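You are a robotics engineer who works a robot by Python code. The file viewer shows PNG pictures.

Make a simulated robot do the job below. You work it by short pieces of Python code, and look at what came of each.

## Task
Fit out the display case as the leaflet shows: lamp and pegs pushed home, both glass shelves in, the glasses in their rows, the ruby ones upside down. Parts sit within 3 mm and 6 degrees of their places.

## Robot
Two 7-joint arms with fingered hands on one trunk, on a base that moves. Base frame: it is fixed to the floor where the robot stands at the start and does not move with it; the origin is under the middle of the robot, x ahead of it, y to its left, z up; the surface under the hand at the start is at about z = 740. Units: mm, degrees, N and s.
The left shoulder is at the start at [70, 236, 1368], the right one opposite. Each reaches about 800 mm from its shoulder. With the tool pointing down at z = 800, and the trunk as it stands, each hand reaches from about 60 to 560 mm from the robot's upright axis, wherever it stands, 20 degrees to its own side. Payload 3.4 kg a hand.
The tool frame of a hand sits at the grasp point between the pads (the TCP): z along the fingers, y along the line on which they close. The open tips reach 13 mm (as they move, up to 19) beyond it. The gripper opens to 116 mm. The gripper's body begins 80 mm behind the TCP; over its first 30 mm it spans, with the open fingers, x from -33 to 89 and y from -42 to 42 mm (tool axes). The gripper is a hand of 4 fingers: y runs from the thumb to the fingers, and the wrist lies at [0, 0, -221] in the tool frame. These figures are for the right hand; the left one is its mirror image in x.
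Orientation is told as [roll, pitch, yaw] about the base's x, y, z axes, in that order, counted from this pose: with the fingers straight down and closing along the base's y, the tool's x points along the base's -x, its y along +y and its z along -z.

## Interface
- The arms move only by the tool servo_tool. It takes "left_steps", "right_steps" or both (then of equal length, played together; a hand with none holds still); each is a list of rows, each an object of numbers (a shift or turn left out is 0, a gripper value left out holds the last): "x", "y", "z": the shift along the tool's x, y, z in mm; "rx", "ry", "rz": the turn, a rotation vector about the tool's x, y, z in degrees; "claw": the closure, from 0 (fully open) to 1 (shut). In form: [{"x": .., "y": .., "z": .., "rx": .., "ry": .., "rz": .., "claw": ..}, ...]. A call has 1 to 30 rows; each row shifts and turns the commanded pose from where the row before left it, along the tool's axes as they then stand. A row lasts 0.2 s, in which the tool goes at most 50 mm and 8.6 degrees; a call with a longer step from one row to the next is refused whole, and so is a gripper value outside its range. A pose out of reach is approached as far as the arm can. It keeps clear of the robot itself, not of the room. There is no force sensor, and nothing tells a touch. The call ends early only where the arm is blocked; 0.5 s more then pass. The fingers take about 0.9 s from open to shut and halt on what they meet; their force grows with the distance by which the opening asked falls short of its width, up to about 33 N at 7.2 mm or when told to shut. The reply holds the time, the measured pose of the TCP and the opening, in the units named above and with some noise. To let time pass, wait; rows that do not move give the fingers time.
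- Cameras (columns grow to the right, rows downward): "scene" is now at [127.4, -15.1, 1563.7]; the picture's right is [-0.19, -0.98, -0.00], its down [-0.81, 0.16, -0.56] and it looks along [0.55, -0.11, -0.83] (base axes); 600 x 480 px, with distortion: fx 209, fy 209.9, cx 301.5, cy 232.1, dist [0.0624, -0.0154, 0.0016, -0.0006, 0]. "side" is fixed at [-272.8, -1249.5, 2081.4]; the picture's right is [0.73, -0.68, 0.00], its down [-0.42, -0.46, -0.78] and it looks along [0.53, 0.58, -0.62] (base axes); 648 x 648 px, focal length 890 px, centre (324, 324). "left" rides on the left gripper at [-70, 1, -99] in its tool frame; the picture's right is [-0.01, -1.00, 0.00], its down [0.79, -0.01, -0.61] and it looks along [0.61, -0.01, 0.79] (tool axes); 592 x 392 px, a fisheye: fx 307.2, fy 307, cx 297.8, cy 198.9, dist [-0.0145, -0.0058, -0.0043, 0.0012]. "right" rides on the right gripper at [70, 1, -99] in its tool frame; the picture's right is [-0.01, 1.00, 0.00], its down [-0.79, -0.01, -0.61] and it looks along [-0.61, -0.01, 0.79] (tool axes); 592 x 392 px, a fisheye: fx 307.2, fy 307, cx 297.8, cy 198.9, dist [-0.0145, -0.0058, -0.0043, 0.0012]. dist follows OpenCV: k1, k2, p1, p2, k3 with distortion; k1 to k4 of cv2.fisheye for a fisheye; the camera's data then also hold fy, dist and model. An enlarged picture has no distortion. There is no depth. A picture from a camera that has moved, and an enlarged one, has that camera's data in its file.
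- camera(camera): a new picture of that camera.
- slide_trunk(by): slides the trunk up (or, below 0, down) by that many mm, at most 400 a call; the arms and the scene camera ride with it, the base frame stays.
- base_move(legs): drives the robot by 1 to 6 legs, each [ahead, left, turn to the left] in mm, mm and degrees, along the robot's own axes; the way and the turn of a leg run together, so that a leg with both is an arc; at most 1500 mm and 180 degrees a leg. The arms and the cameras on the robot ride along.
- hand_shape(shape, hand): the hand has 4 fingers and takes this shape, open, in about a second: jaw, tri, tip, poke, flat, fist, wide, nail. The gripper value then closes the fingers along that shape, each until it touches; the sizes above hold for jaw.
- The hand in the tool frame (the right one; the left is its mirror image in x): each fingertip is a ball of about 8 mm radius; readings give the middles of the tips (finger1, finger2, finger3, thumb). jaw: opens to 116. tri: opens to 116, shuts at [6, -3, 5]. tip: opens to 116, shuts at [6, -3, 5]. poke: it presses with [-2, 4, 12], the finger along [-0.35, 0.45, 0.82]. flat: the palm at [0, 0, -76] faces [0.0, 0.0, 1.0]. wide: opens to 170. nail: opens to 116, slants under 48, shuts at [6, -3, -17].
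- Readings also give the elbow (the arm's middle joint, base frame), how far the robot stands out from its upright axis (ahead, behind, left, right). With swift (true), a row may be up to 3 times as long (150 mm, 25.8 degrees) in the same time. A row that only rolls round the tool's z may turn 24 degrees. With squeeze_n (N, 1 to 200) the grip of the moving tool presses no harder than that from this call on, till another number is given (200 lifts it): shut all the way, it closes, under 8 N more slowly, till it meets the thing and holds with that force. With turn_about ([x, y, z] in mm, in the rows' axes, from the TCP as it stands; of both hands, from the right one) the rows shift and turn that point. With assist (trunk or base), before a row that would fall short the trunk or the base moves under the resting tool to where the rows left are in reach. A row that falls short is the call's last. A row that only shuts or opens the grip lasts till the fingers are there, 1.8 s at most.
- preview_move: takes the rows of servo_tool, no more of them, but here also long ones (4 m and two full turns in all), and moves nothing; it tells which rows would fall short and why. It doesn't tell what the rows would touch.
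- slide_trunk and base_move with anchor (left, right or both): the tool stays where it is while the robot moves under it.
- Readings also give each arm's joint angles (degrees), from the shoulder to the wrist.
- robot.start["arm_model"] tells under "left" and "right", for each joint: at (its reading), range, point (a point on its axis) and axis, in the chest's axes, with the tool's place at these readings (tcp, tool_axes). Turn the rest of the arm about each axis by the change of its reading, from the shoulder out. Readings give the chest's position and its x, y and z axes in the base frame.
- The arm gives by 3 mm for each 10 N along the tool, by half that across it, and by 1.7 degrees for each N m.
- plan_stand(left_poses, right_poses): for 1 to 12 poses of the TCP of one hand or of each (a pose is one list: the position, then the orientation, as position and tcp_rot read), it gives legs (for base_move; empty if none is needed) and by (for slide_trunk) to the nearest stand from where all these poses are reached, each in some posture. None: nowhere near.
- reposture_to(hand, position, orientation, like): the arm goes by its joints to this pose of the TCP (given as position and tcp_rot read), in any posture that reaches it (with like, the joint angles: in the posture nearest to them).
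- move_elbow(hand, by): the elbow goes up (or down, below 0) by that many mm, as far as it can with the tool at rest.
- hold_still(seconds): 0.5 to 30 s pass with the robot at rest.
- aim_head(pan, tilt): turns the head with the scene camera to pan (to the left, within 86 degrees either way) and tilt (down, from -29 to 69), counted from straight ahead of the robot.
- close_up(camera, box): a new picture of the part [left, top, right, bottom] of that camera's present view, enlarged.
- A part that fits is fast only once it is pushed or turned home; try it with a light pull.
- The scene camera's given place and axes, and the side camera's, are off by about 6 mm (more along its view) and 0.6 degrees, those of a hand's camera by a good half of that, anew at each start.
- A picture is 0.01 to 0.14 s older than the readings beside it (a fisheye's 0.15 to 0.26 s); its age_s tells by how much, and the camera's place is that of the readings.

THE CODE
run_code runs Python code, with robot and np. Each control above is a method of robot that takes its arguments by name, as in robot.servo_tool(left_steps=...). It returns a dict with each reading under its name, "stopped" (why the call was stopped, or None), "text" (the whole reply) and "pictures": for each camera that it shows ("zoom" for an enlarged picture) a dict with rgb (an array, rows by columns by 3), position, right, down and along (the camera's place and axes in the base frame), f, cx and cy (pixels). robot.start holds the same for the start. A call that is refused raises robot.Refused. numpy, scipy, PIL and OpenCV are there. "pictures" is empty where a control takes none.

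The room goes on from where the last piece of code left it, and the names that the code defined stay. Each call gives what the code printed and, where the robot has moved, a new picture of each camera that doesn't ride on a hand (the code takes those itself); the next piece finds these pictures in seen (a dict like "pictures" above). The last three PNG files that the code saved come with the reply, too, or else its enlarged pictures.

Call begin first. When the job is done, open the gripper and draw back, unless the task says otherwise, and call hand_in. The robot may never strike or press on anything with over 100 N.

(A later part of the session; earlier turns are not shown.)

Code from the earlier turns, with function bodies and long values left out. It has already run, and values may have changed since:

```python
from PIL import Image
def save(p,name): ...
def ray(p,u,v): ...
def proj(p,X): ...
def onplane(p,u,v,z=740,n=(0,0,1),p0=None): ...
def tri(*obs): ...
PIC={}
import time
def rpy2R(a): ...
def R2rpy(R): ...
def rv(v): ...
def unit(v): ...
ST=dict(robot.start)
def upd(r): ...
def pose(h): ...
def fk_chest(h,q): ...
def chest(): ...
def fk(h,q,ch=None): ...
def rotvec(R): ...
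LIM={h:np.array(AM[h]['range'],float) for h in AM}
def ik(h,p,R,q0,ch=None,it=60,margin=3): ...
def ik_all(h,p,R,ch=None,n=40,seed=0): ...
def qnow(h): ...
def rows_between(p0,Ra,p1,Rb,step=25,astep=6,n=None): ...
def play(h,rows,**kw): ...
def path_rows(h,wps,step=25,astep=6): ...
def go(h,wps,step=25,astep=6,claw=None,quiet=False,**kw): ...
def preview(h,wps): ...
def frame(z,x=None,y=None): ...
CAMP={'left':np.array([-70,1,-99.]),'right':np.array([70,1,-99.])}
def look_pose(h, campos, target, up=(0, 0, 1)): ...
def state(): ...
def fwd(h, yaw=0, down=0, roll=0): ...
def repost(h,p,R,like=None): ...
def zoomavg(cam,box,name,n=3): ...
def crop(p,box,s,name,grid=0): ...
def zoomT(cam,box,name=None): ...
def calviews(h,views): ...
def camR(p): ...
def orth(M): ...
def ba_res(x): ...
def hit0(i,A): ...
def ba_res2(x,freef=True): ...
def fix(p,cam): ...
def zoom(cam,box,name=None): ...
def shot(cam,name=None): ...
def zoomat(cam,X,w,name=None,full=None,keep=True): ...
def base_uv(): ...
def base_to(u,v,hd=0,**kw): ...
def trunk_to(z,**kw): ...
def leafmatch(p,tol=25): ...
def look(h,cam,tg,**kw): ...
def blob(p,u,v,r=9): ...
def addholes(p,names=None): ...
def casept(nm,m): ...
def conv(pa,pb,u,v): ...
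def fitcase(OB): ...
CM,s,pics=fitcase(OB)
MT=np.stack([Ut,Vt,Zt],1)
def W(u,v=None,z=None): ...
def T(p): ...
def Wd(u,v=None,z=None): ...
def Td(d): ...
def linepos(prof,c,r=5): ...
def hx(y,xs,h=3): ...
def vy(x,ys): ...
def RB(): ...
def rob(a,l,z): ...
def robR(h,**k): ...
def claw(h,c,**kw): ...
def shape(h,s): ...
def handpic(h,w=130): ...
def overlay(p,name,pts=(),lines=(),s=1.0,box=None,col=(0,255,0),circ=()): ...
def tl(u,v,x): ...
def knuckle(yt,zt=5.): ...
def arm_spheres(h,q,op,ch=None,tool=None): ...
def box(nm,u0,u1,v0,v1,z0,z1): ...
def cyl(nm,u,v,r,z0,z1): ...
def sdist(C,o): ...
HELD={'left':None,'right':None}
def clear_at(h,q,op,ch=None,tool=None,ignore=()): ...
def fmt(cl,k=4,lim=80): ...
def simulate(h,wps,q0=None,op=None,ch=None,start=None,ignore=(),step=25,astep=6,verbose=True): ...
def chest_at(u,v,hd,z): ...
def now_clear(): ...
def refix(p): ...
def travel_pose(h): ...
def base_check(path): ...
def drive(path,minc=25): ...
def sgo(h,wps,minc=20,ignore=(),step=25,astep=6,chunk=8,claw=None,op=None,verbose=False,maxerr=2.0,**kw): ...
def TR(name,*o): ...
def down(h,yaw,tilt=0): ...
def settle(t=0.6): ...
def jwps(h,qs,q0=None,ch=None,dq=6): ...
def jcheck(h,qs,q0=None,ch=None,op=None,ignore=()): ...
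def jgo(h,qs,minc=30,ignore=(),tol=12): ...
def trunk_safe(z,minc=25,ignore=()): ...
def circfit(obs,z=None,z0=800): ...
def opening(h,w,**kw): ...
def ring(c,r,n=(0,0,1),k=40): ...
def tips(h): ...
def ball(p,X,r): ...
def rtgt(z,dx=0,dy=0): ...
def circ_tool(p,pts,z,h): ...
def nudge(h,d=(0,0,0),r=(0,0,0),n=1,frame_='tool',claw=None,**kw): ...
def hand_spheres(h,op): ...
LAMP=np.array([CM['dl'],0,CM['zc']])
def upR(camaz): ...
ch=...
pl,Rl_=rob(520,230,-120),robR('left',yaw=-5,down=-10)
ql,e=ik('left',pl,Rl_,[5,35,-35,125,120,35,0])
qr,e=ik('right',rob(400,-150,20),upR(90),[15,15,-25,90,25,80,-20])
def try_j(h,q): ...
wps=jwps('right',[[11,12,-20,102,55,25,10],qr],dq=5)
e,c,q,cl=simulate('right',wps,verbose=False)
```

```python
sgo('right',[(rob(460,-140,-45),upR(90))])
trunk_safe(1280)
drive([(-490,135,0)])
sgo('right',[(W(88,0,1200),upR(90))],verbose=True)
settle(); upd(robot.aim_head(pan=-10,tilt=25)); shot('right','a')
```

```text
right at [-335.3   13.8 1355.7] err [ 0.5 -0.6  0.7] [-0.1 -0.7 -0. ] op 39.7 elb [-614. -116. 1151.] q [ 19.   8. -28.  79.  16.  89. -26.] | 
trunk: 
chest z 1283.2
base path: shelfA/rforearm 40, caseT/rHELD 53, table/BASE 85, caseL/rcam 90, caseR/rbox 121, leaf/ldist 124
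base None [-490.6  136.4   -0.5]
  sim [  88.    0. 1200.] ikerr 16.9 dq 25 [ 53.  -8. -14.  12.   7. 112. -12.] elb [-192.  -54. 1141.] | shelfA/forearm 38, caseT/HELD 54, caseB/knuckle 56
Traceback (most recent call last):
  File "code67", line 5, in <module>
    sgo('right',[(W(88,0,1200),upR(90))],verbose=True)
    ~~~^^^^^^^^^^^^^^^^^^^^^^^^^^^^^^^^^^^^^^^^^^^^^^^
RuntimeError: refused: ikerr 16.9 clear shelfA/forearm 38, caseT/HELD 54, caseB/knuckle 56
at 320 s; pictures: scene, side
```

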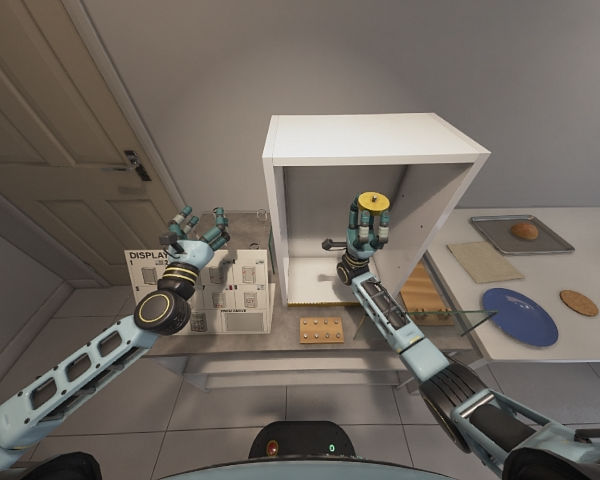

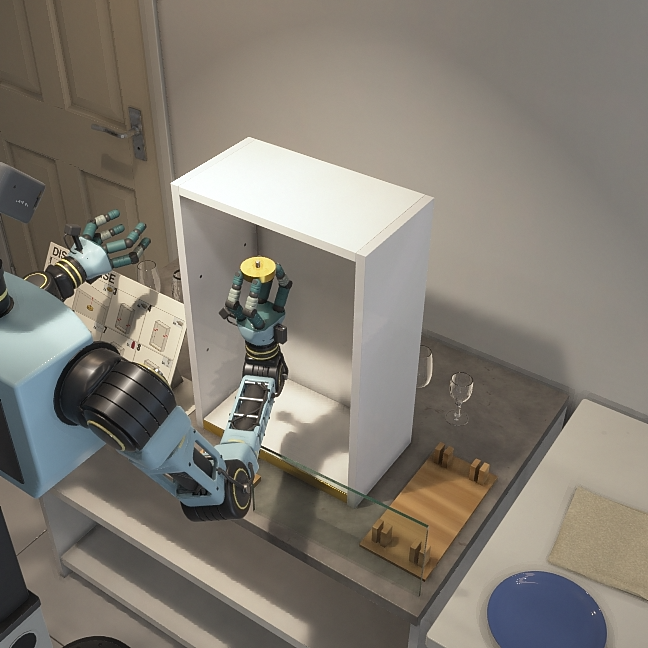

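```python
sgo('right',[(W(-20,-15,1255),upR(90)),(W(88,-30,1255),upR(90))],verbose=True)
RLv=fwd('left',yaw=-22,down=-20); pl=W(-150,90,1265)-RLv@CAMP['left']
sgo('left',[(W(-30,250,1240),fwd('left',yaw=-10,down=-15)),(pl,RLv)],verbose=True,minc=15) if False else simulate('left',[(W(-50,250,1240),fwd('left',yaw=-10,down=-15)),(pl,RLv)])
settle(); p=zoomat('right',W(*LAMP),200,'lr1')
```

```text
sim [ -20.  -15. 1255.] ikerr 0.0 dq 3 [ 21.  10. -28.  79.  18.  86. -24.] elb [-301. -132. 1039.] | caseT/HELD 34, shelfA/forearm 53
  sim [  88.  -30. 1255.] ikerr 0.0 dq 17 [ 50.  -1. -26.  29.  20. 103. -13.] elb [-197.  -84. 1128.] | caseT/HELD 28, caseB/knuckle 56, shelfA/forearm 57, caseR/forearm 79
right at [  85.2  -29.5 1253.6] err [-2.8  0.5 -1.4] [-0.1 -0.1 -0.1] op 40.0 elb [-200.  -88. 1119.] q [ 48.  -0. -26.  33.  19. 101. -14.] | caseT/HELD 29, caseB/knuckle 58
  sim [ -50.  250. 1240.] ikerr 31.9 dq 6 [ -7.  25. -36. 141. 110.  39. -19.] elb [-425.  476. 1028.] | caseL/tip 37, caseT/tip 67
  sim [ -41.9   45.3 1233.1] ikerr 23.4 dq 6 [  6.   1. -55. 121. 109.  36. -30.] elb [-374.  352. 1012.] | caseL/tip 18, caseT/tip 53
at 322 s; pictures: scene, side, lr1.png
```

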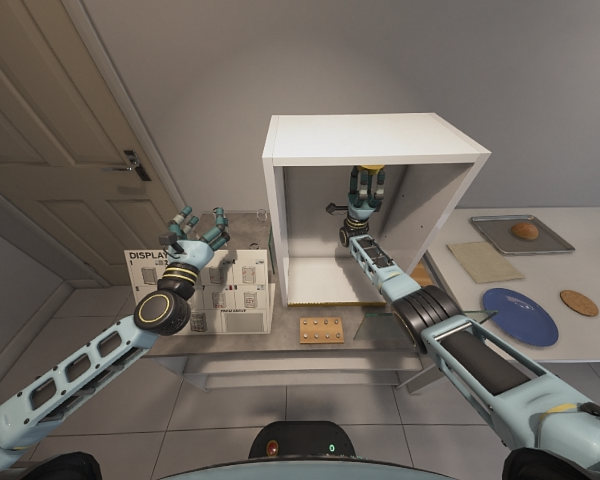

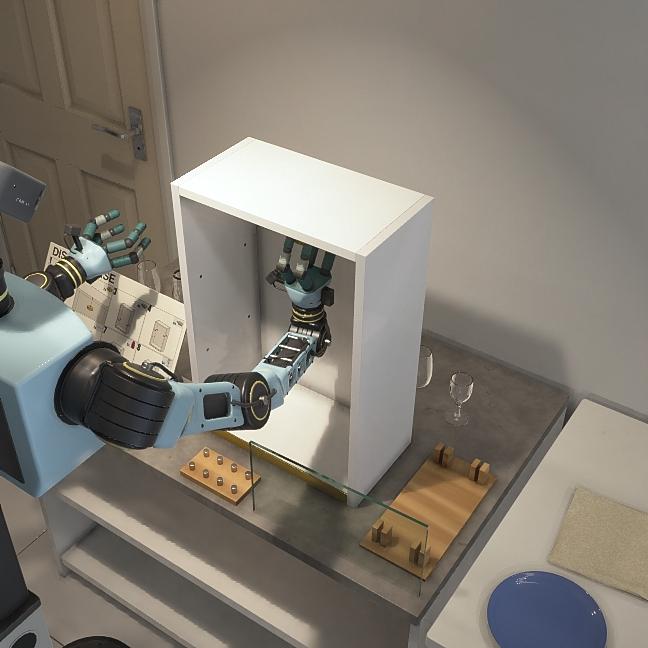

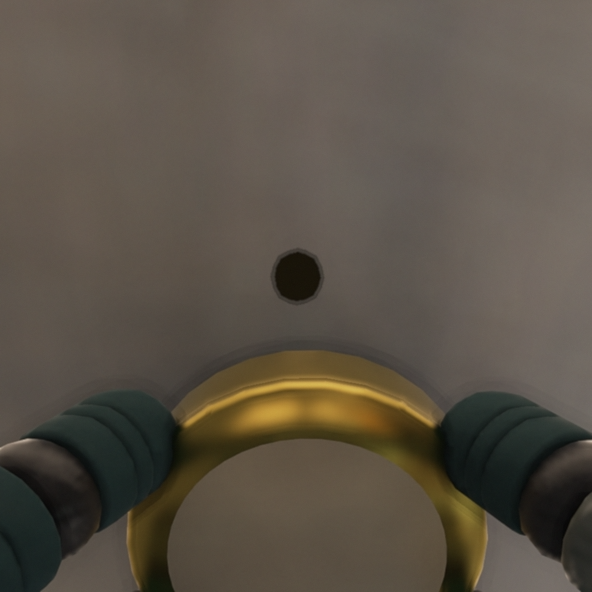

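```python
p=PIC['lr1']; b=blob(p,297,276,r=45); print(b)
Hh=onplane(p,b[0],b[1],z=1307); P,R=p['tool']; print('hole',T(Hh),'tool',R.T@(Hh-P))
q=zoom('right',[180,60,420,300],'lr2')
print(T(pose('left')[0]))
wl=[(W(-45,300,1190),fwd('left',yaw=-45,down=-10)),(W(-60,170,1210),fwd('left',yaw=-45,down=-15)),(pl,RLv)]
simulate('left',wl);
```

```text
(np.float64(296.9543238497887), np.float64(276.3485272695959), 1829)
hole [  87.7   -0.9 1307. ] tool [28.4 -2.1 53.6]
[  33.7  361.4 1159.1]
  sim [ -45.  300. 1190.] ikerr 0.0 dq 21 [-24.  34.  11. 137. 110. -27.  25.] elb [-482.  533. 1068.] | 
  sim [ -60.  170. 1210.] ikerr 0.2 dq 18 [-13.  21. -18. 141.  57. -19.  55.] elb [-448.  464. 1025.] | caseL/tip 18, caseT/tip 76
  sim [ -41.9   45.3 1233.1] ikerr 0.0 dq 72 [-19. -20. -44. 121. -61.  -8. 118.] elb [-480.  262. 1040.] | caseL/tip 18, caseT/tip 53
at 322 s; pictures: lr2.png
```

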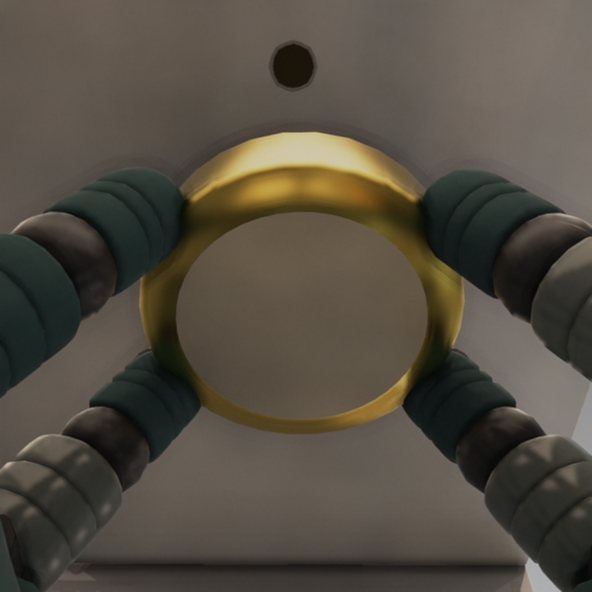

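```python
print(circ_tool(PIC['lr2'],[(176,315),(427,315),(302,211),(302,419)],-4.5,'right'))
RLv=fwd('left',yaw=-14,down=-20); pl=W(-160,60,1262)-RLv@CAMP['left']
wl=[(W(-60,320,1100),fwd('left',yaw=-8,down=-5)),(W(-70,100,1130),fwd('left',yaw=-10,down=-15)),(pl,RLv)]
sgo('left',wl,verbose=True)
Pp,Rp=pose('right')
sgo('right',[(W(87.7,-0.7,1272),upR(90))],minc=5,step=8)
settle(); p=zoomat('left',W(88,0,1298),110,'ll1')
```

```text
(array([ 2.6, -0.7, 20.5]), np.float64(0.11095688172499009))
  sim [ -60.  320. 1100.] ikerr 1.0 dq 5 [-27.  52. -26. 141. 107.  45.   7.] elb [-472.  583. 1113.] | 
  sim [ -70.  100. 1130.] ikerr 0.0 dq 5 [ -5.  10. -59. 119.  86.  48. -10.] elb [-428.  396. 1009.] | caseL/tip 44
  sim [ -46.7   30.7 1230.1] ikerr 0.0 dq 4 [  4.  -7. -59. 114.  95.  42. -26.] elb [-386.  315. 1016.] | caseT/tip 61, caseL/tip 68
left at [ -47.5   29.2 1230.8] err [-0.8 -1.6  0.7] [ 0.3  0.1 -0.1] op 58.8 elb [-386.  314. 1016.] q [  3.  -6. -59. 116.  95.  42. -28.] | 
right at [  89.     0.9 1271.7] err [ 1.3  1.6 -0.3] [-0.   0.1  0.5] op 39.8 elb [-202.  -78. 1126.] q [ 49.  -3. -26.  35.  18.  98. -16.] | caseT/HELD 11, caseB/knuckle 55
at 332 s; pictures: scene, side, ll1.png
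```

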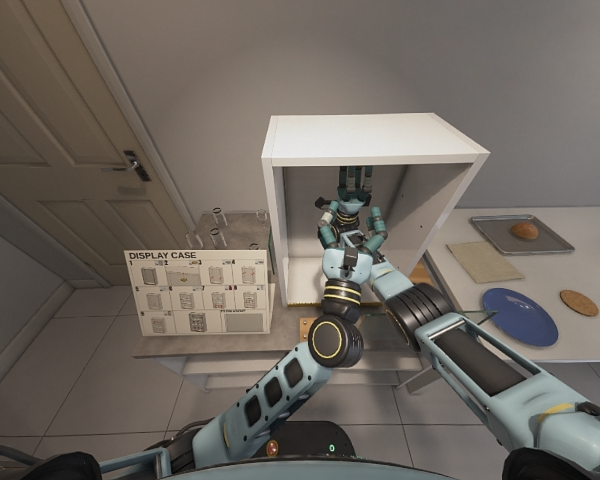

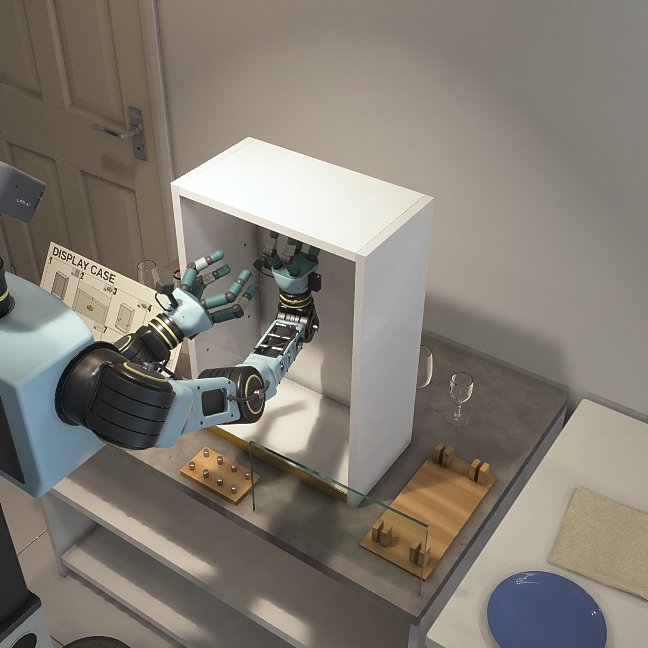

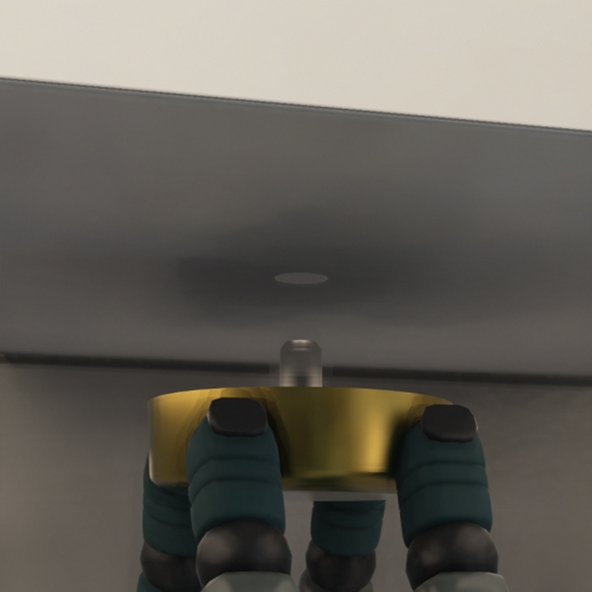

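```python
for h in('left','right'):
    ps=[p for p in PIC.values() if p.get('cam')==h and 'raw' in p and 'tool' in p]
    A=np.array([np.r_[p['tool'][1].T@(p['raw'][0]-p['tool'][0]),rotvec(p['tool'][1].T@p['raw'][1])] for p in ps]); print(h,len(ps)); print(A.round(1))
print(nudge('right',(-1.5,0,8),n=4,frame_='case'))
settle(); print(T(pose('right')[0])); p=zoomat('left',W(88,0,1298),100,'ll1')
```

```text
left 14
[[-68.   -0.3 -97.  -29.1  29.3 -87. ]
 [-70.3  -0.2 -97.6 -29.2  29.4 -87. ]
 [-68.5   0.8 -97.2 -29.4  29.2 -87. ]
 [-67.2   0.2 -99.9 -29.1  29.2 -87.1]
 [-70.3   1.4 -97.2 -29.1  29.4 -86.9]
 [-70.3   1.4 -97.2 -29.1  29.4 -86.9]
 [-69.1   2.3 -98.3 -29.1  29.4 -86.9]
 [-69.8   2.2 -97.6 -29.1  29.4 -87. ]
 [-70.4   0.7 -96.9 -29.2  29.3 -86.9]
 [-70.4   0.7 -96.9 -29.2  29.3 -86.9]
 [-70.6   1.7 -98.1 -29.2  29.5 -87. ]
 [-69.3   1.6 -97.7 -29.   29.5 -87. ]
 [-68.7   1.9 -98.4 -29.1  29.6 -87. ]
 [-68.1   0.8 -97.5 -29.2  29.5 -86.9]]
right 8
[[  69.7    1.6 -100.   -29.1  -29.6   87. ]
 [  71.     0.3  -99.4  -29.4  -29.4   87. ]
 [  71.6    0.4  -99.4  -29.2  -29.4   87. ]
 [  70.8    0.   -99.   -29.   -29.5   87. ]
 [  70.3   -0.5  -99.5  -29.1  -29.4   86.9]
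 [  69.2    0.9 -100.2  -29.2  -29.4   86.9]
 [  69.9    0.1  -97.7  -29.2  -29.4   87. ]
 [  69.9    0.1  -97.7  -29.2  -29.4   87. ]]
[-1.6  0.2  7.8]
[  87.5    1.  1279.4]
at 334 s; pictures: scene, side, ll1.png
```

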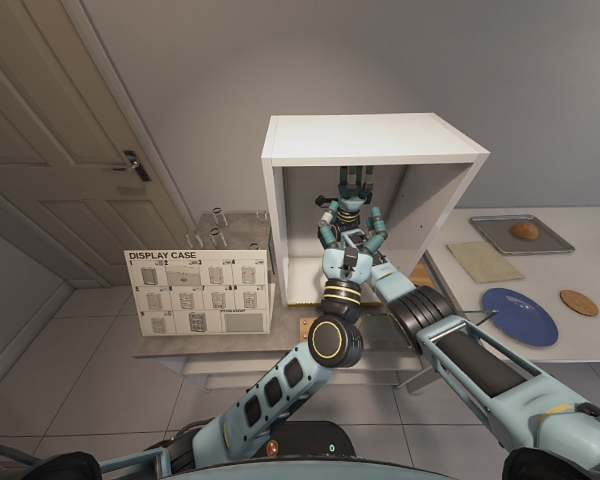

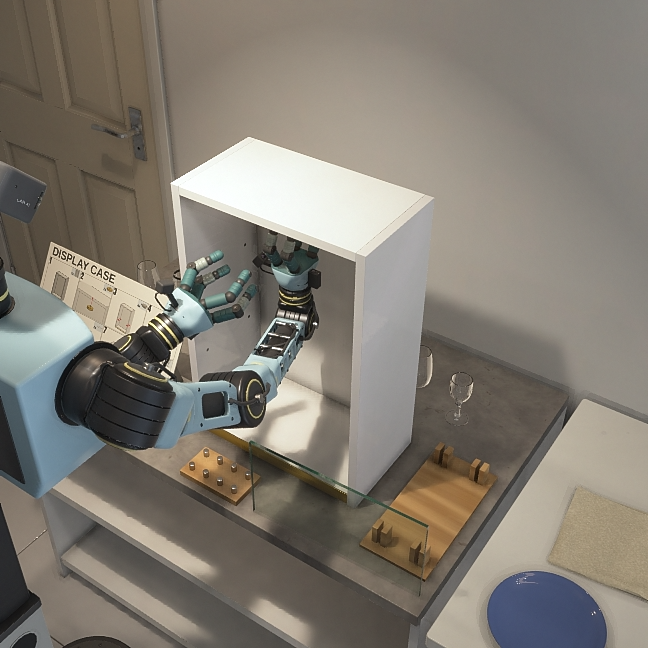

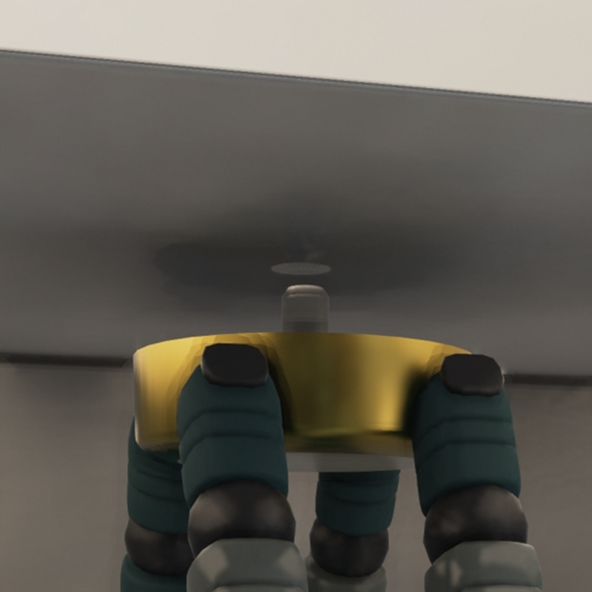

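```python
P0=T(pose('right')[0]); cum=np.zeros(3); ims=[]
for d in((0,0.6,2.5),(0,0,3),(0,0,3),(0,0,3)):
    nudge('right',d,n=3,frame_='case'); cum+=d; settle(0.5)
    print(cum,T(pose('right')[0])-P0,Td(rotvec(pose('right')[1]@upR(90).T)),ST['right_opening'],np.array(ST['right_fingertips'])[:,2])
    ims.append(zoomat('left',W(88,0,1298),100)['rgb'][200:450,100:520])
    if cum[2]-(T(pose('right')[0])-P0)[2]>3: break
while len(ims)<4: ims.append(ims[-1]*0)
Image.fromarray(np.vstack([np.hstack(ims[:2]),np.hstack(ims[2:])])).save('a.png')
```

```text
[0.  0.6 2.5] [-0.2  0.4  3.8] [-0.   0.1  0.5] 39.8 [4.5 3.9 3.4 4.9]
[0.  0.6 5.5] [-0.7  0.3  4.2] [-0.   0.2  0.5] 40.2 [4.5 3.9 3.4 3.5]
[0.  0.6 8.5] [0.5 0.6 8.9] [0.1 0.3 0.4] 40.2 [4.5 3.9 3.4 3.5]
[ 0.   0.6 11.5] [ 1.4 -0.9 12.2] [0.2 0.2 0.4] 40.2 [4.5 3.9 3.4 3.5]
at 341 s; pictures: scene, side, a.png
```

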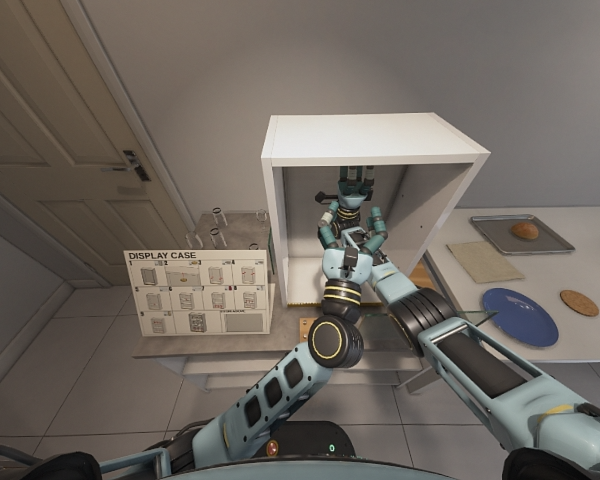

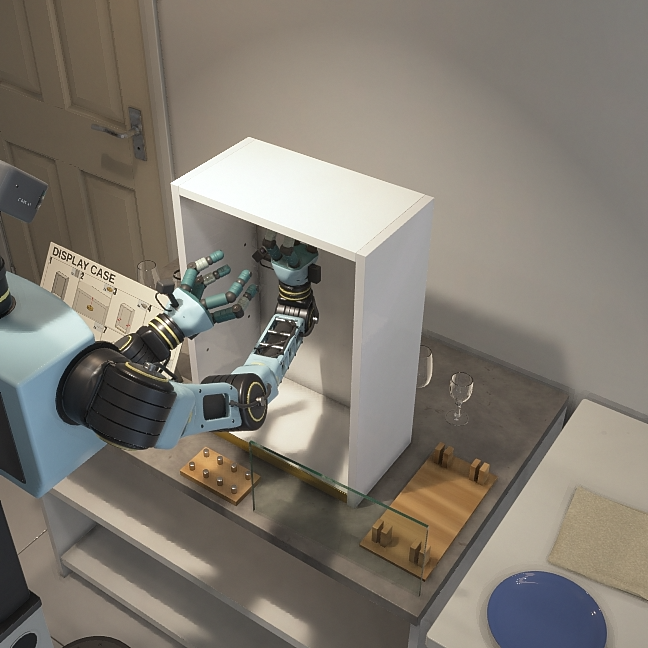

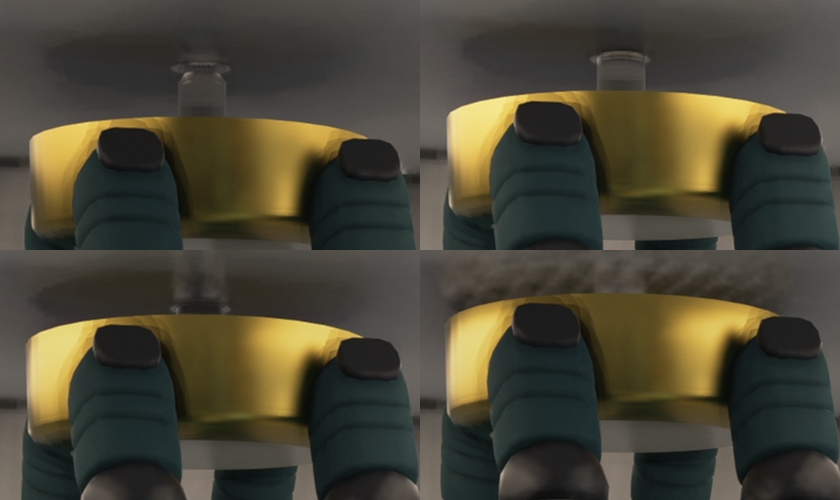

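```python
c=proj(shot('left'),W(88,0,1298)); BX=[c[0]-50,max(0,c[1]-50),c[0]+50,max(0,c[1]-50)+100]
ims=[zoom('left',BX)['rgb'][180:400,100:520]]
for d in((0,0,2.5),(0,0,2.5),(0,0,2.5)):
    nudge('right',d,n=3,frame_='case'); cum+=d; settle(0.5)
    print(cum,T(pose('right')[0])-P0,Td(rotvec(pose('right')[1]@upR(90).T)),ST['right_opening'],np.array(ST['right_fingertips'])[:,2])
    ims.append(zoom('left',BX)['rgb'][180:400,100:520])
Image.fromarray(np.vstack([np.hstack(ims[:2]),np.hstack(ims[2:])])).save('a.png')
```

```text
[ 0.   0.6 14. ] [ 0.1  0.7 14.1] [0.2 0.2 0.4] 40.2 [4.5 3.9 3.4 3.5]
[ 0.   0.6 16.5] [ 0.8  0.  14.4] [0.1 0.2 0.4] 40.2 [3.2 3.9 3.4 3.5]
[ 0.   0.6 19. ] [ 0.9 -0.  14.6] [0.1 0.2 0.4] 40.2 [4.1 3.9 3.4 3.5]
at 346 s; pictures: scene, side, a.png
```

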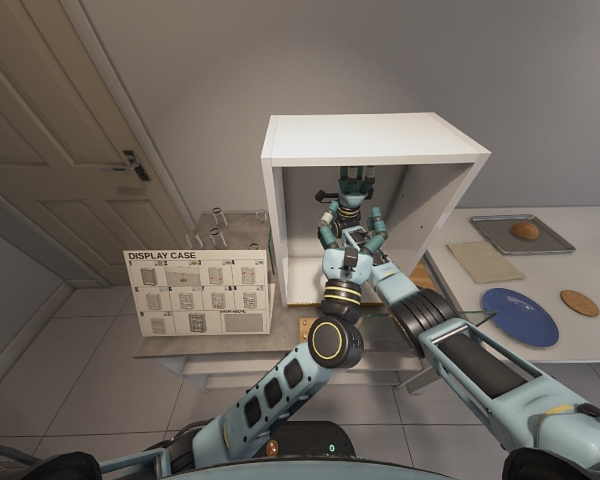

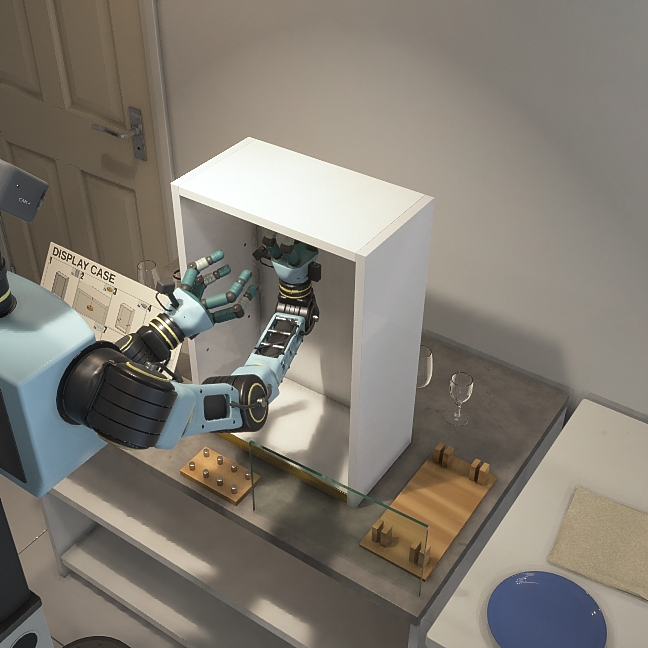

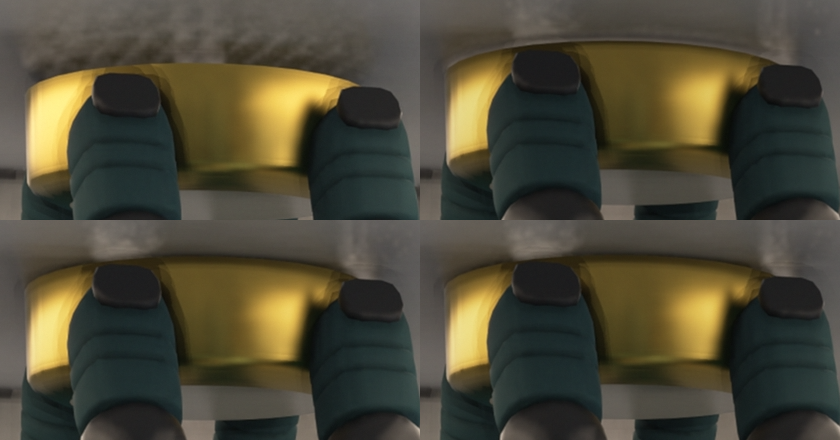

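```python
ims=[]
for d in((0,0,2),(0,0,-6.5),(0,0,-1.5),(0,0,-1.2)):
    nudge('right',d,n=3,frame_='case'); cum+=d; settle(0.5)
    print(cum,T(pose('right')[0])-P0,Td(rotvec(pose('right')[1]@upR(90).T)),ST['right_opening'],np.array(ST['right_fingertips'])[:,2])
    ims.append(zoom('left',BX)['rgb'][180:400,100:520])
Image.fromarray(np.vstack([np.hstack(ims[:2]),np.hstack(ims[2:])])).save('a.png')
```

```text
[ 0.   0.6 21. ] [ 0.8 -0.1 14.8] [0.1 0.2 0.4] 40.5 [3.9 3.9 3.4 3.5]
[ 0.   0.6 14.5] [ 0.6 -0.  14.4] [0.2 0.1 0.4] 40.6 [3.9 3.9 3.4 3.5]
[ 0.   0.6 13. ] [ 0.7 -0.1 14.1] [0.2 0.1 0.4] 40.3 [3.9 3.9 3.4 3.5]
[ 0.   0.6 11.8] [ 0.8  0.  14.1] [0.2 0.  0.4] 40.2 [3.9 3.9 3.4 3.5]
at 353 s; pictures: scene, side, a.png
```

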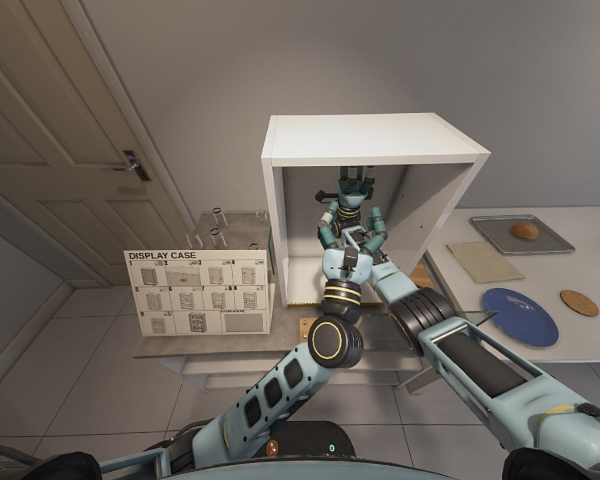

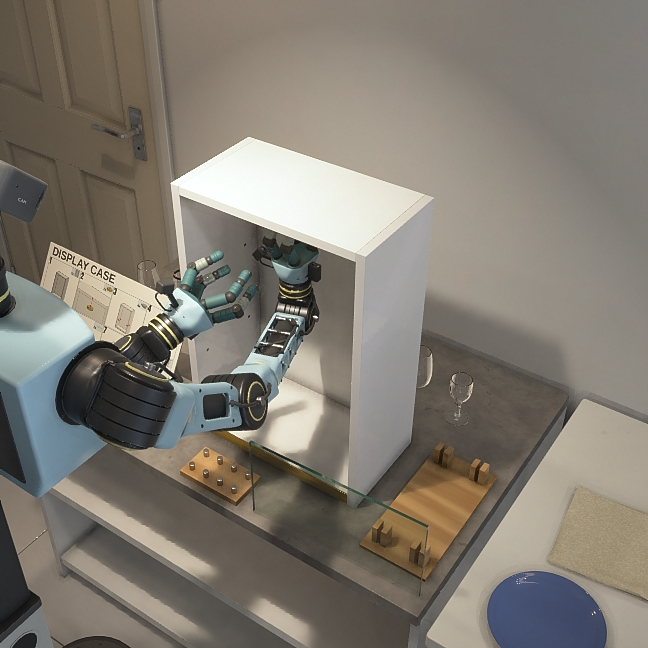

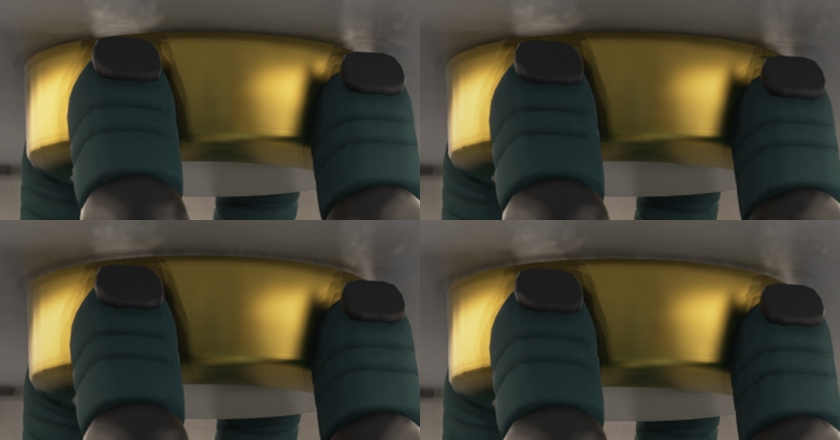

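```python
nudge('right',(0,0,1.8),n=2,frame_='case')
print(opening('right',60)); HELD['right']=None
print(nudge('right',(0,0,-35),n=6,frame_='case'))
settle(); zoom('left',BX,'a')
```

```text
60.3
[  0.8  -0.5 -37.1]
at 358 s; pictures: scene, side, a.png
```

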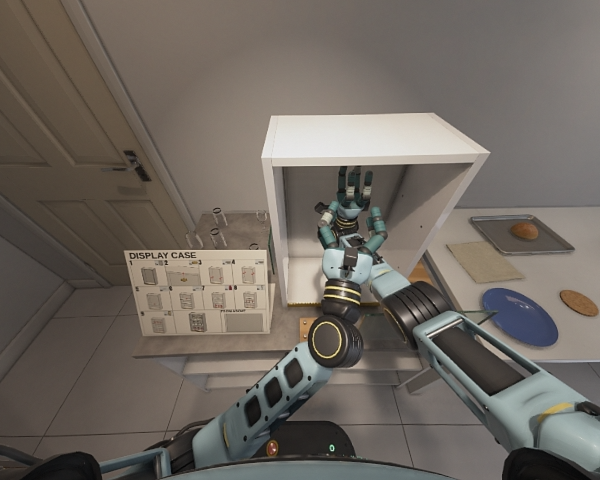

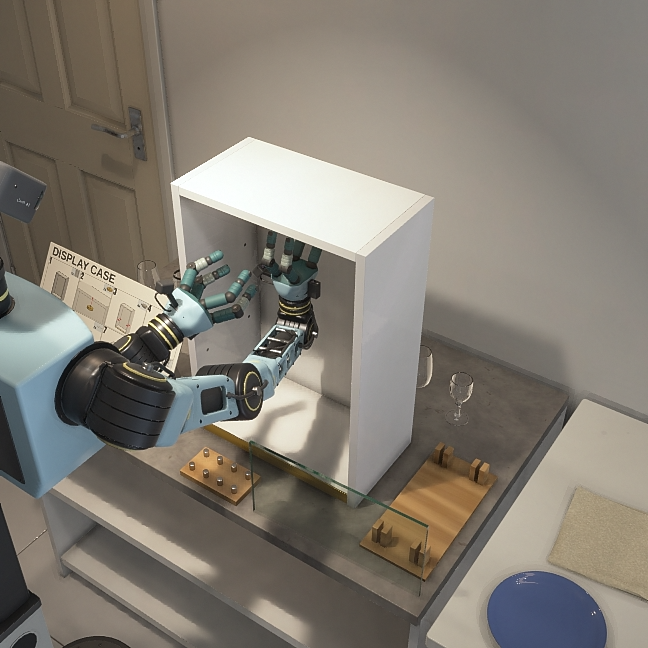

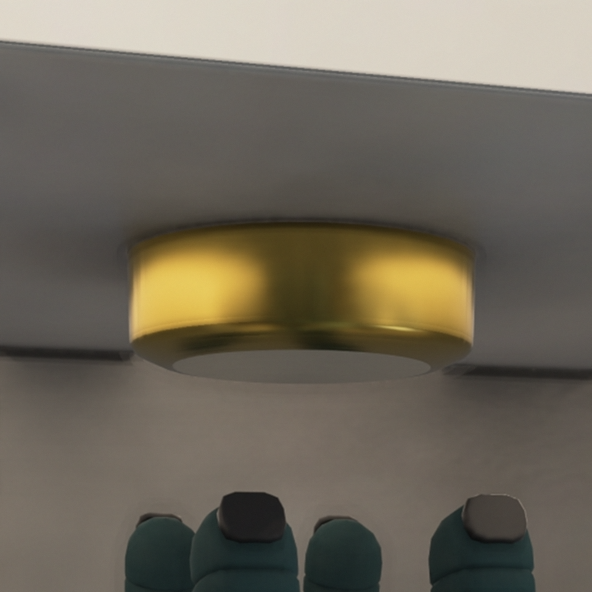

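```python
cyl('lamp',88,0,29,1288,1307)
sgo('left',[(W(-70,100,1150),fwd('left',yaw=-10,down=-15)),(W(-50,280,1120),fwd('left',yaw=-8,down=-5))])
sgo('right',[(W(0,-10,1260),upR(90)),(W(-60,-20,1290),upR(90))],minc=10)
drive([(-700,200,0)])
upd(robot.aim_head(pan=-10,tilt=45)); state()
def pickR(h,yaw): return fwd(h,yaw=yaw,down=30)
for b in((-600,220,0,1230),):
    ch=chest_at(*b); print(b)
    for nm,p_,R_ in(('pick',W(-100,119,785),pickR('right',-30)),):
        for q in sorted(ik_all('right',p_,R_,ch,n=30),key=lambda q:q[1])[::3]: print('  ',nm,q.round(0),T(fk('right',q,ch)[2][3]).round(0),fmt(clear_at('right',q,20,ch)))
```

```text
sim [ -70.  100. 1150.] ikerr 0.0 dq 3 [ -6.   9. -58. 122.  88.  47. -15.] elb [-431.  389. 1009.] | caseL/tip 62, caseT/tip 77
  sim [ -50.  280. 1120.] ikerr 3.4 dq 5 [-21.  39. -31. 141. 113.  41.  -9.] elb [-472.  534. 1068.] | caseL/tip 40
Traceback (most recent call last):
  File "code76", line 3, in <module>
    sgo('left',[(W(-70,100,1150),fwd('left',yaw=-10,down=-15)),(W(-50,280,1120),fwd('left',yaw=-8,down=-5))])
    ~~~^^^^^^^^^^^^^^^^^^^^^^^^^^^^^^^^^^^^^^^^^^^^^^^^^^^^^^^^^^^^^^^^^^^^^^^^^^^^^^^^^^^^^^^^^^^^^^^^^^^^^^
RuntimeError: refused: ikerr 3.4 clear caseL/tip 40, caseT/tip 77
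at 358 s; pictures: none, as the robot has not moved
```

```python
drive([(-760,136,-0.5)],minc=15)
upd(robot.aim_head(pan=-10,tilt=45)); state()
def pickR(h,yaw): return fwd(h,yaw=yaw,down=30)
def pegR(h,e):
    n=np.array([0,1. if h=='right' else -1.,0]); th=np.radians(60); w=np.array([np.cos(np.radians(e)),0,-np.sin(np.radians(e))])
    z=n*np.cos(th)+w*np.sin(th); xc=-n*np.sin(th)+w*np.cos(th)
    return MT@frame(z,x=xc*(1 if h=='right' else -1))
ch=chest_at(-590,220,0,1230)
for nm,p_,R_ in(('pick',W(-100,119,785),pickR('right',-30)),('ins',W(168,150,939),pegR('right',35))):
    for q in sorted(ik_all('right',p_,R_,ch,n=30),key=lambda q:q[1])[::3]: print('  ',nm,q.round(0),T(fk('right',q,ch)[2][3]).round(0),fmt(clear_at('right',q,20,ch)))
```

```text
base path: lamp/rtip 14, caseT/rtip 33, caseB/rknuckle 56, shelfA/rwrist 68, caseL/rcam 84, table/BASE 86
Traceback (most recent call last):
  File "code77", line 2, in <module>
    drive([(-760,136,-0.5)],minc=15)
    ~~~~~^^^^^^^^^^^^^^^^^^^^^^^^^^^
  File "code37", line 19, in drive
    if base_check(path)<minc: raise RuntimeError('too tight')
                              ^^^^^^^^^^^^^^^^^^^^^^^^^^^^^^^
RuntimeError: too tight
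at 358 s; pictures: none, as the robot has not moved
```

```python
drive([(-760,136,-0.5)],minc=10)
upd(robot.aim_head(pan=-10,tilt=45)); state()
def pickR(h,yaw): return fwd(h,yaw=yaw,down=30)
def pegR(h,e):
    n=np.array([0,1. if h=='right' else -1.,0]); th=np.radians(60); w=np.array([np.cos(np.radians(e)),0,-np.sin(np.radians(e))])
    z=n*np.cos(th)+w*np.sin(th); xc=-n*np.sin(th)+w*np.cos(th)
    return MT@frame(z,x=xc*(1 if h=='right' else -1))
ch=chest_at(-590,220,0,1230)
for nm,p_,R_ in(('pick',W(-100,119,785),pickR('right',-30)),('ins',W(168,150,939),pegR('right',35))):
    for q in sorted(ik_all('right',p_,R_,ch,n=30),key=lambda q:q[1])[::3]: print('  ',nm,q.round(0),T(fk('right',q,ch)[2][3]).round(0),fmt(clear_at('right',q,20,ch)))
```

```text
base path: lamp/rtip 14, caseT/rtip 33, caseB/rknuckle 56, shelfA/rwrist 68, caseL/rcam 84, table/BASE 86
base None [-759.8  136.6   -0.6]
t 361.5; robot x, y, heading [-253.4, -304.1, 12.0]; chest position [-249.5, -304.0, 1282.4]; trunk travel left (down, up) [-790.0, 150.0]; stands out [646.0, 263.0, 294.0, 293.0]; head pan, tilt [-9.9, 45.0]; 
left [203.5, -309.5, 1230.2] [179.3, -70.1, 179.2] 58.8 jaw elbow [-192.5, -105.7, 1016.1] [3.2, -6.4, -59.3, 115.7, 95.4, 42.5, -27.5]
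right [339.6, -308.8, 1258.5] [179.9, 0.0, -76.9] 60.0 jaw elbow [78.6, -442.6, 1126.0] [49.7, -4.2, -26.0, 30.0, 17.3, 101.9, -15.8]
   pick [ -9. -20. -21.  80.  98.  54. -10.] [-531.   88.  976.] pegboard/tip -12, table/tip 16, leaf/knuckle 55, caseF/tip 75
   pick [  69.    1. -133.   80. -154.   91.   55.] [-271.    2. 1114.] pegboard/tip -12, table/tip 16, leaf/knuckle 55, caseF/tip 75
   pick [  40.   14.  -94.   80.  -14.  -94. -154.] [-346.  -52. 1021.] pegboard/tip -12, table/tip 16, leaf/knuckle 55, caseF/tip 75
   ins [ 87. -18. 143.  39. 127.  36. -86.] [-256.   54. 1195.] caseL/tip 3, caseB/tip 7, shelfB/tip 61
   ins [  53.  -15.   27.   39. -160.   45.  -42.] [-291.   44. 1090.] caseL/tip 3, caseB/tip 7, shelfB/tip 61
   ins [  52.  -14.   22.   39. -157.   45.  -40.] [-292.   40. 1087.] caseL/tip 3, caseB/tip 7, shelfB/tip 61
   ins [  85.    9. -134.   39. -146.  -12.  103.] [-249.  -38. 1188.] caseL/tip 3, caseB/tip 7, shelfB/tip 61
   ins [  75.   14. -102.   39.  -44.   13.  -28.] [-258.  -56. 1156.] caseL/tip 3, caseB/tip 7, shelfB/tip 61
at 362 s; pictures: scene, side
```

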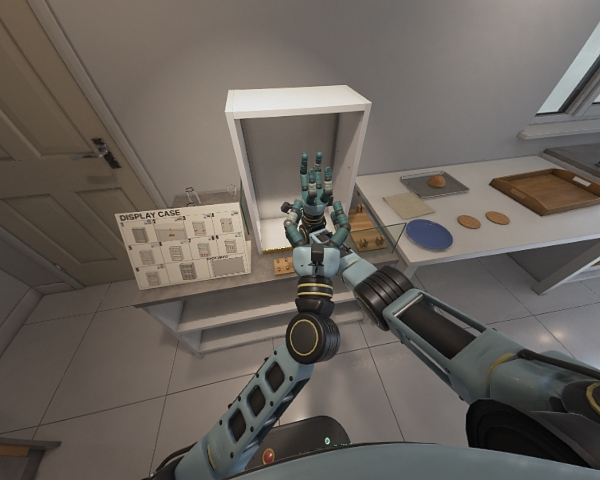

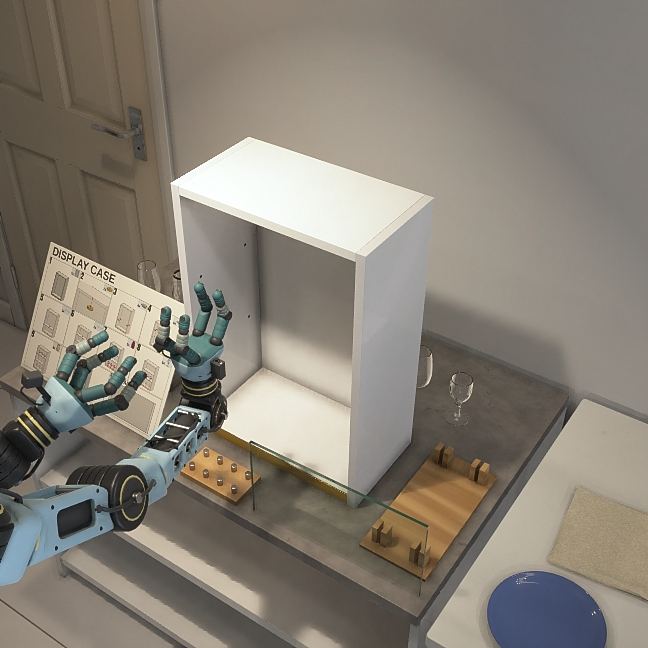

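```python
HOLEC={s+d+l:np.array([{'f':CM['d1'],'b':CM['d2']}[d],CM['a']*(1 if s=='L' else -1),{'l':CM['z1'],'u':CM['z2']}[l]]) for s in'LR' for d in'fb' for l in'ul'}
def ballT(h): return np.array([-19. if h=='right' else 19.,0,4.])
def tcp_for(h,ballpos,R): return ballpos-R@ballT(h)
def cycle(h,peg,hole,e,yaw=-30):
    Rp=pickR(h,yaw); Ri=pegR(h,e); sg=1 if h=='right' else -1
    pk=tcp_for(h,W(peg[0],peg[1],762),Rp); H=HOLEC[hole]
    ins=tcp_for(h,W(H+[0,-sg*13,0]),Ri)
    mid=(W(-60,60*sg+20,1060),fwd(h,yaw=0,down=25,roll=sg*30))
    return [(pk+[0,0,110],Rp),(pk,Rp),(pk+[0,0,110],Rp),mid,(ins+Wd(0,-sg*45,0)-Ri[:,2]*60,Ri),(ins+Wd(0,-sg*25,0),Ri),(ins,Ri),(ins+Wd(0,-sg*45,0)-Ri[:,2]*60,Ri),mid,(pk+[0,0,110],Rp)]
def evalcycle(h,b,wps,q0):
    ch=chest_at(*b); q,e=ik(h,*wps[0],q0,ch)
    if e>1: return None
    qs=[]; p,R=wps[0]; em=0; dm=0; cm={}
    for p1,R1 in wps[1:]:
        wv=rotvec(R.T@R1); n=max(1,int(np.linalg.norm(p1-p)/30)+1,int(np.linalg.norm(wv)/7)+1)
        for i in range(1,n+1):
            pi=p+(p1-p)*i/n; Ri=R@rv(wv*i/n); qn,e=ik(h,pi,Ri,q,ch,it=12); em=max(em,e); dm=max(dm,np.abs(qn-q).max()); q=qn; qs.append(q)
        for k,v in clear_at(h,q,20,ch,(p1,R1),ignore=('table','pegboard','caseL','caseR','caseB')).items():
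            if k not in cm or v[0]<cm[k][0]: cm[k]=v
        p,R=p1,R1
    qs=np.array(qs); marg=np.minimum(qs-LIM[h][:,0],LIM[h][:,1]-qs).min(0)
    return em,dm,marg,cm,qs
t0=time.time()
for b in [(-560,v,hd,z) for v,hd in((220,0),(320,-15),(400,-25),(480,-35)) for z in(1150,1280)]:
    r=evalcycle('right',b,cycle('right',(-105,119),'Lbl',35),[10,0,-40,90,130,55,0])
    if r: print(b,'err %.1f dq %.0f'%r[:2],r[2].round(0),fmt(r[3],2),r[4][0].round(0),r[4][-1].round(0))
print(time.time()-t0)
```

```text
(-560, 220, 0, 1150) err 175.7 dq 73 [ 61.   3.  68.   3.   3.  20. 110.] leaf/knuckle 57, shelfB/tip 61 [  1.   1. -46. 114. 124.  91. -27.] [ -5.  -8. -41. 117. 117.  86. -36.]
(-560, 220, 0, 1280) err 259.9 dq 94 [55.  3.  3. 10.  3. 14.  3.] shelfA/forearm 48, leaf/knuckle 57 [ -2.   2. -45.  92. 120.  77.  -7.] [  80.  -20.  144.   88.  161.   68. -169.]
(-560, 320, -15, 1150) err 307.1 dq 78 [65.  3. 68.  3.  3. 23. 83.] caseT/forearm -8, leaf/knuckle 57 [  5.   5. -45. 114. 137.  81. -34.] [ 54. -20.  17.   5.  68.  92.   7.]
(-560, 320, -15, 1280) err 294.0 dq 71 [62.  3. 29.  3.  3. 40. 80.] caseT/forearm 7, lamp/forearm 40 [  2.   6. -46.  92. 129.  65. -15.] [ 34. -20.  29.   5.  29.  75.  32.]
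(-560, 400, -25, 1150) err 189.3 dq 76 [62.  3. 56. 16.  3. 25. 76.] leaf/knuckle 57, shelfB/tip 61 [ 11.   8. -43. 110. 149.  72. -40.] [ -4. -18. -26. 113. 138.  60. -67.]
(-560, 400, -25, 1280) err 190.7 dq 75 [60.  3.  3. 18.  3. 40.  3.] leaf/knuckle 57, shelfB/tip 61 [  8.   8. -46.  88. 138.  55. -21.] [  77.  -20.  144.   46.  121.   32. -169.]
(-560, 480, -35, 1150) err 183.9 dq 74 [72.  3. 57. 18.  3. 30. 68.] leaf/knuckle 57, shelfB/tip 61 [ 17.   5. -39. 101. 159.  62. -50.] [  6. -18. -21. 104. 152.  56. -77.]
(-560, 480, -35, 1280) err 231.8 dq 71 [70.  3.  3.  3.  3. 44.  3.] leaf/knuckle 57, shelfB/tip 61 [ 17.   8. -47.  79. 147.  44. -27.] [  52.  -20.  144.    5.  111.  -46. -169.]
3.0777387619018555
at 362 s; pictures: none, as the robot has not moved
```

```python
def cycle(h,peg,hole,e,yaw=-30):
    Rp=pickR(h,yaw); Ri=pegR(h,e); sg=1 if h=='right' else -1
    pk=tcp_for(h,W(peg[0],peg[1],762),Rp); H=HOLEC[hole]
    ins=tcp_for(h,W(H+[0,-sg*13,0]),Ri)
    Rm=Rp@rv(rotvec(Rp.T@Ri)*0.5)
    mid=(W(-50,(70 if h=='right' else 20),1010),Rm)
    pre=(ins+Wd(0,-sg*45,0)-Ri[:,2]*50,Ri)
    return [(pk+[0,0,110],Rp),(pk,Rp),(pk+[0,0,110],Rp),mid,pre,(ins+Wd(0,-sg*25,0),Ri),(ins,Ri),pre,mid,(pk+[0,0,110],Rp)]
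for b in [(u,v,hd,z) for u in(-520,-600) for v,hd in((220,0),(320,-15),(400,-15),(480,-35)) for z in(1150,1260)]:
    r=evalcycle('right',b,cycle('right',(-105,119),'Lbl',35),[10,10,-30,90,-35,-65,140])
    if r: print(b,'err %.1f dq %.0f'%r[:2],r[2].round(0),fmt(r[3],2),r[4][0].round(0),r[4][-1].round(0))
```

```text
(-520, 220, 0, 1150) err 0.0 dq 9 [ 57.   3.  90.   4. 101.   4.   6.] shelfA/forearm 44, leaf/knuckle 57 [ -7.   1. -48. 119. -62. -91. 152.] [   8.    9.  -57.  123.  -51. -107.  156.]
(-520, 220, 0, 1260) err 129.2 dq 17 [ 38.   3. 103.   8.  77.  33.   3.] leaf/knuckle 57, shelfB/tip 61 [-12.   1. -44. 102. -66. -77. 169.] [-20.  -8. -37. 107. -73. -69. 161.]
(-520, 320, -15, 1150) err 0.0 dq 12 [ 59.   3.  97.  12. 112.  10.  15.] leaf/knuckle 57, shelfB/tip 61 [ -5.   6. -44. 121. -49. -79. 144.] [  5.  11. -50. 125. -43. -89. 146.]
(-520, 320, -15, 1260) err 0.0 dq 15 [ 45.   3. 104.  19.  89.  31.   3.] leaf/knuckle 57, shelfB/tip 61 [ -8.   6. -43. 104. -55. -64. 160.] [-19.  -8. -32. 109. -62. -53. 145.]
(-520, 400, -15, 1150) err 0.0 dq 14 [ 56.  10. 114.  10. 121.   9.  20.] leaf/knuckle 57, shelfB/tip 61 [ -7.  15. -32. 127. -37. -73. 140.] [ -6.  12. -31. 131. -36. -76. 134.]
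(-520, 400, -15, 1260) err 12.6 dq 20 [ 53.  19. 113.   9. 106.  32.   3.] leaf/knuckle 57, shelfB/tip 61 [-11.  15. -33. 109. -46. -58. 156.] [-11.  14. -32. 114. -44. -60. 150.]
(-520, 480, -35, 1150) err 190.2 dq 56 [71.  3. 57.  3. 87. 21. 36.] leaf/knuckle 57, shelfB/tip 61 [  9.   8. -36. 110. -22. -62. 127.] [ 81. -20. -82.   5.  60. -65. 120.]
(-520, 480, -35, 1260) err 157.7 dq 26 [71.  3. 54.  3. 84. 40.  3.] leaf/knuckle 57, shelfB/tip 61 [  5.   8. -38.  93. -32. -45. 140.] [ 54. -20. -93.   5.   9. -32. 169.]
(-600, 220, 0, 1150) err 0.0 dq 12 [ 69.   3. 105.  21. 108.  14.   8.] leaf/knuckle 57, shelfB/tip 61 [  5.  -3. -41. 107. -54. -87. 151.] [  8.  -3. -42. 110. -52. -91. 148.]
(-600, 220, 0, 1260) err 177.7 dq 78 [55.  3. 57.  3. 64. 34.  3.] caseT/forearm 42, leaf/knuckle 57 [  1.  -3. -39.  89. -59. -73. 167.] [ 57. -20. -84.   5.  16. -68. 169.]
(-600, 320, -15, 1150) err 190.6 dq 38 [72.  3. 57.  3. 91. 19. 17.] caseT/forearm 52, leaf/knuckle 57 [  8.  -1. -40. 105. -43. -76. 143.] [ 80. -20. -86.   5.  54. -74. 145.]
(-600, 320, -15, 1260) err 161.3 dq 38 [60.  3. 57.  3. 88. 36.  3.] leaf/knuckle 57, caseT/forearm 59 [  5.  -1. -40.  88. -51. -62. 159.] [ 55. -20. -82.   5.   5. -47. 169.]
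(-600, 400, -15, 1150) err 50.5 dq 28 [ 70.  14. 105.  20. 120.  18.  23.] leaf/knuckle 57, shelfB/tip 61 [  7.   8. -31. 111. -33. -71. 138.] [ 19.  20. -42. 114. -23. -82. 149.]
(-600, 400, -15, 1260) err 152.9 dq 31 [69.  3. 57.  3. 85. 37.  3.] leaf/knuckle 57, shelfB/tip 61 [  4.   8. -33.  93. -42. -56. 154.] [ 58. -20. -81.   5.   7. -60. 169.]
(-600, 480, -35, 1150) err 147.6 dq 42 [78.  3. 57.  3. 83. 33. 34.] leaf/knuckle 57, shelfB/tip 61 [ 21.  -2. -36.  90. -23. -58. 128.] [ 78. -20. -80.   5.  57. -47. 120.]
(-600, 480, -35, 1260) err 209.0 dq 28 [85.  7. 70. 22. 82. 48.  3.] leaf/knuckle 57, shelfB/tip 61 [ 20.  -2. -39.  71. -33. -42. 144.] [ 43.  14. -74.  77. -14. -55. 169.]
at 362 s; pictures: none, as the robot has not moved
```

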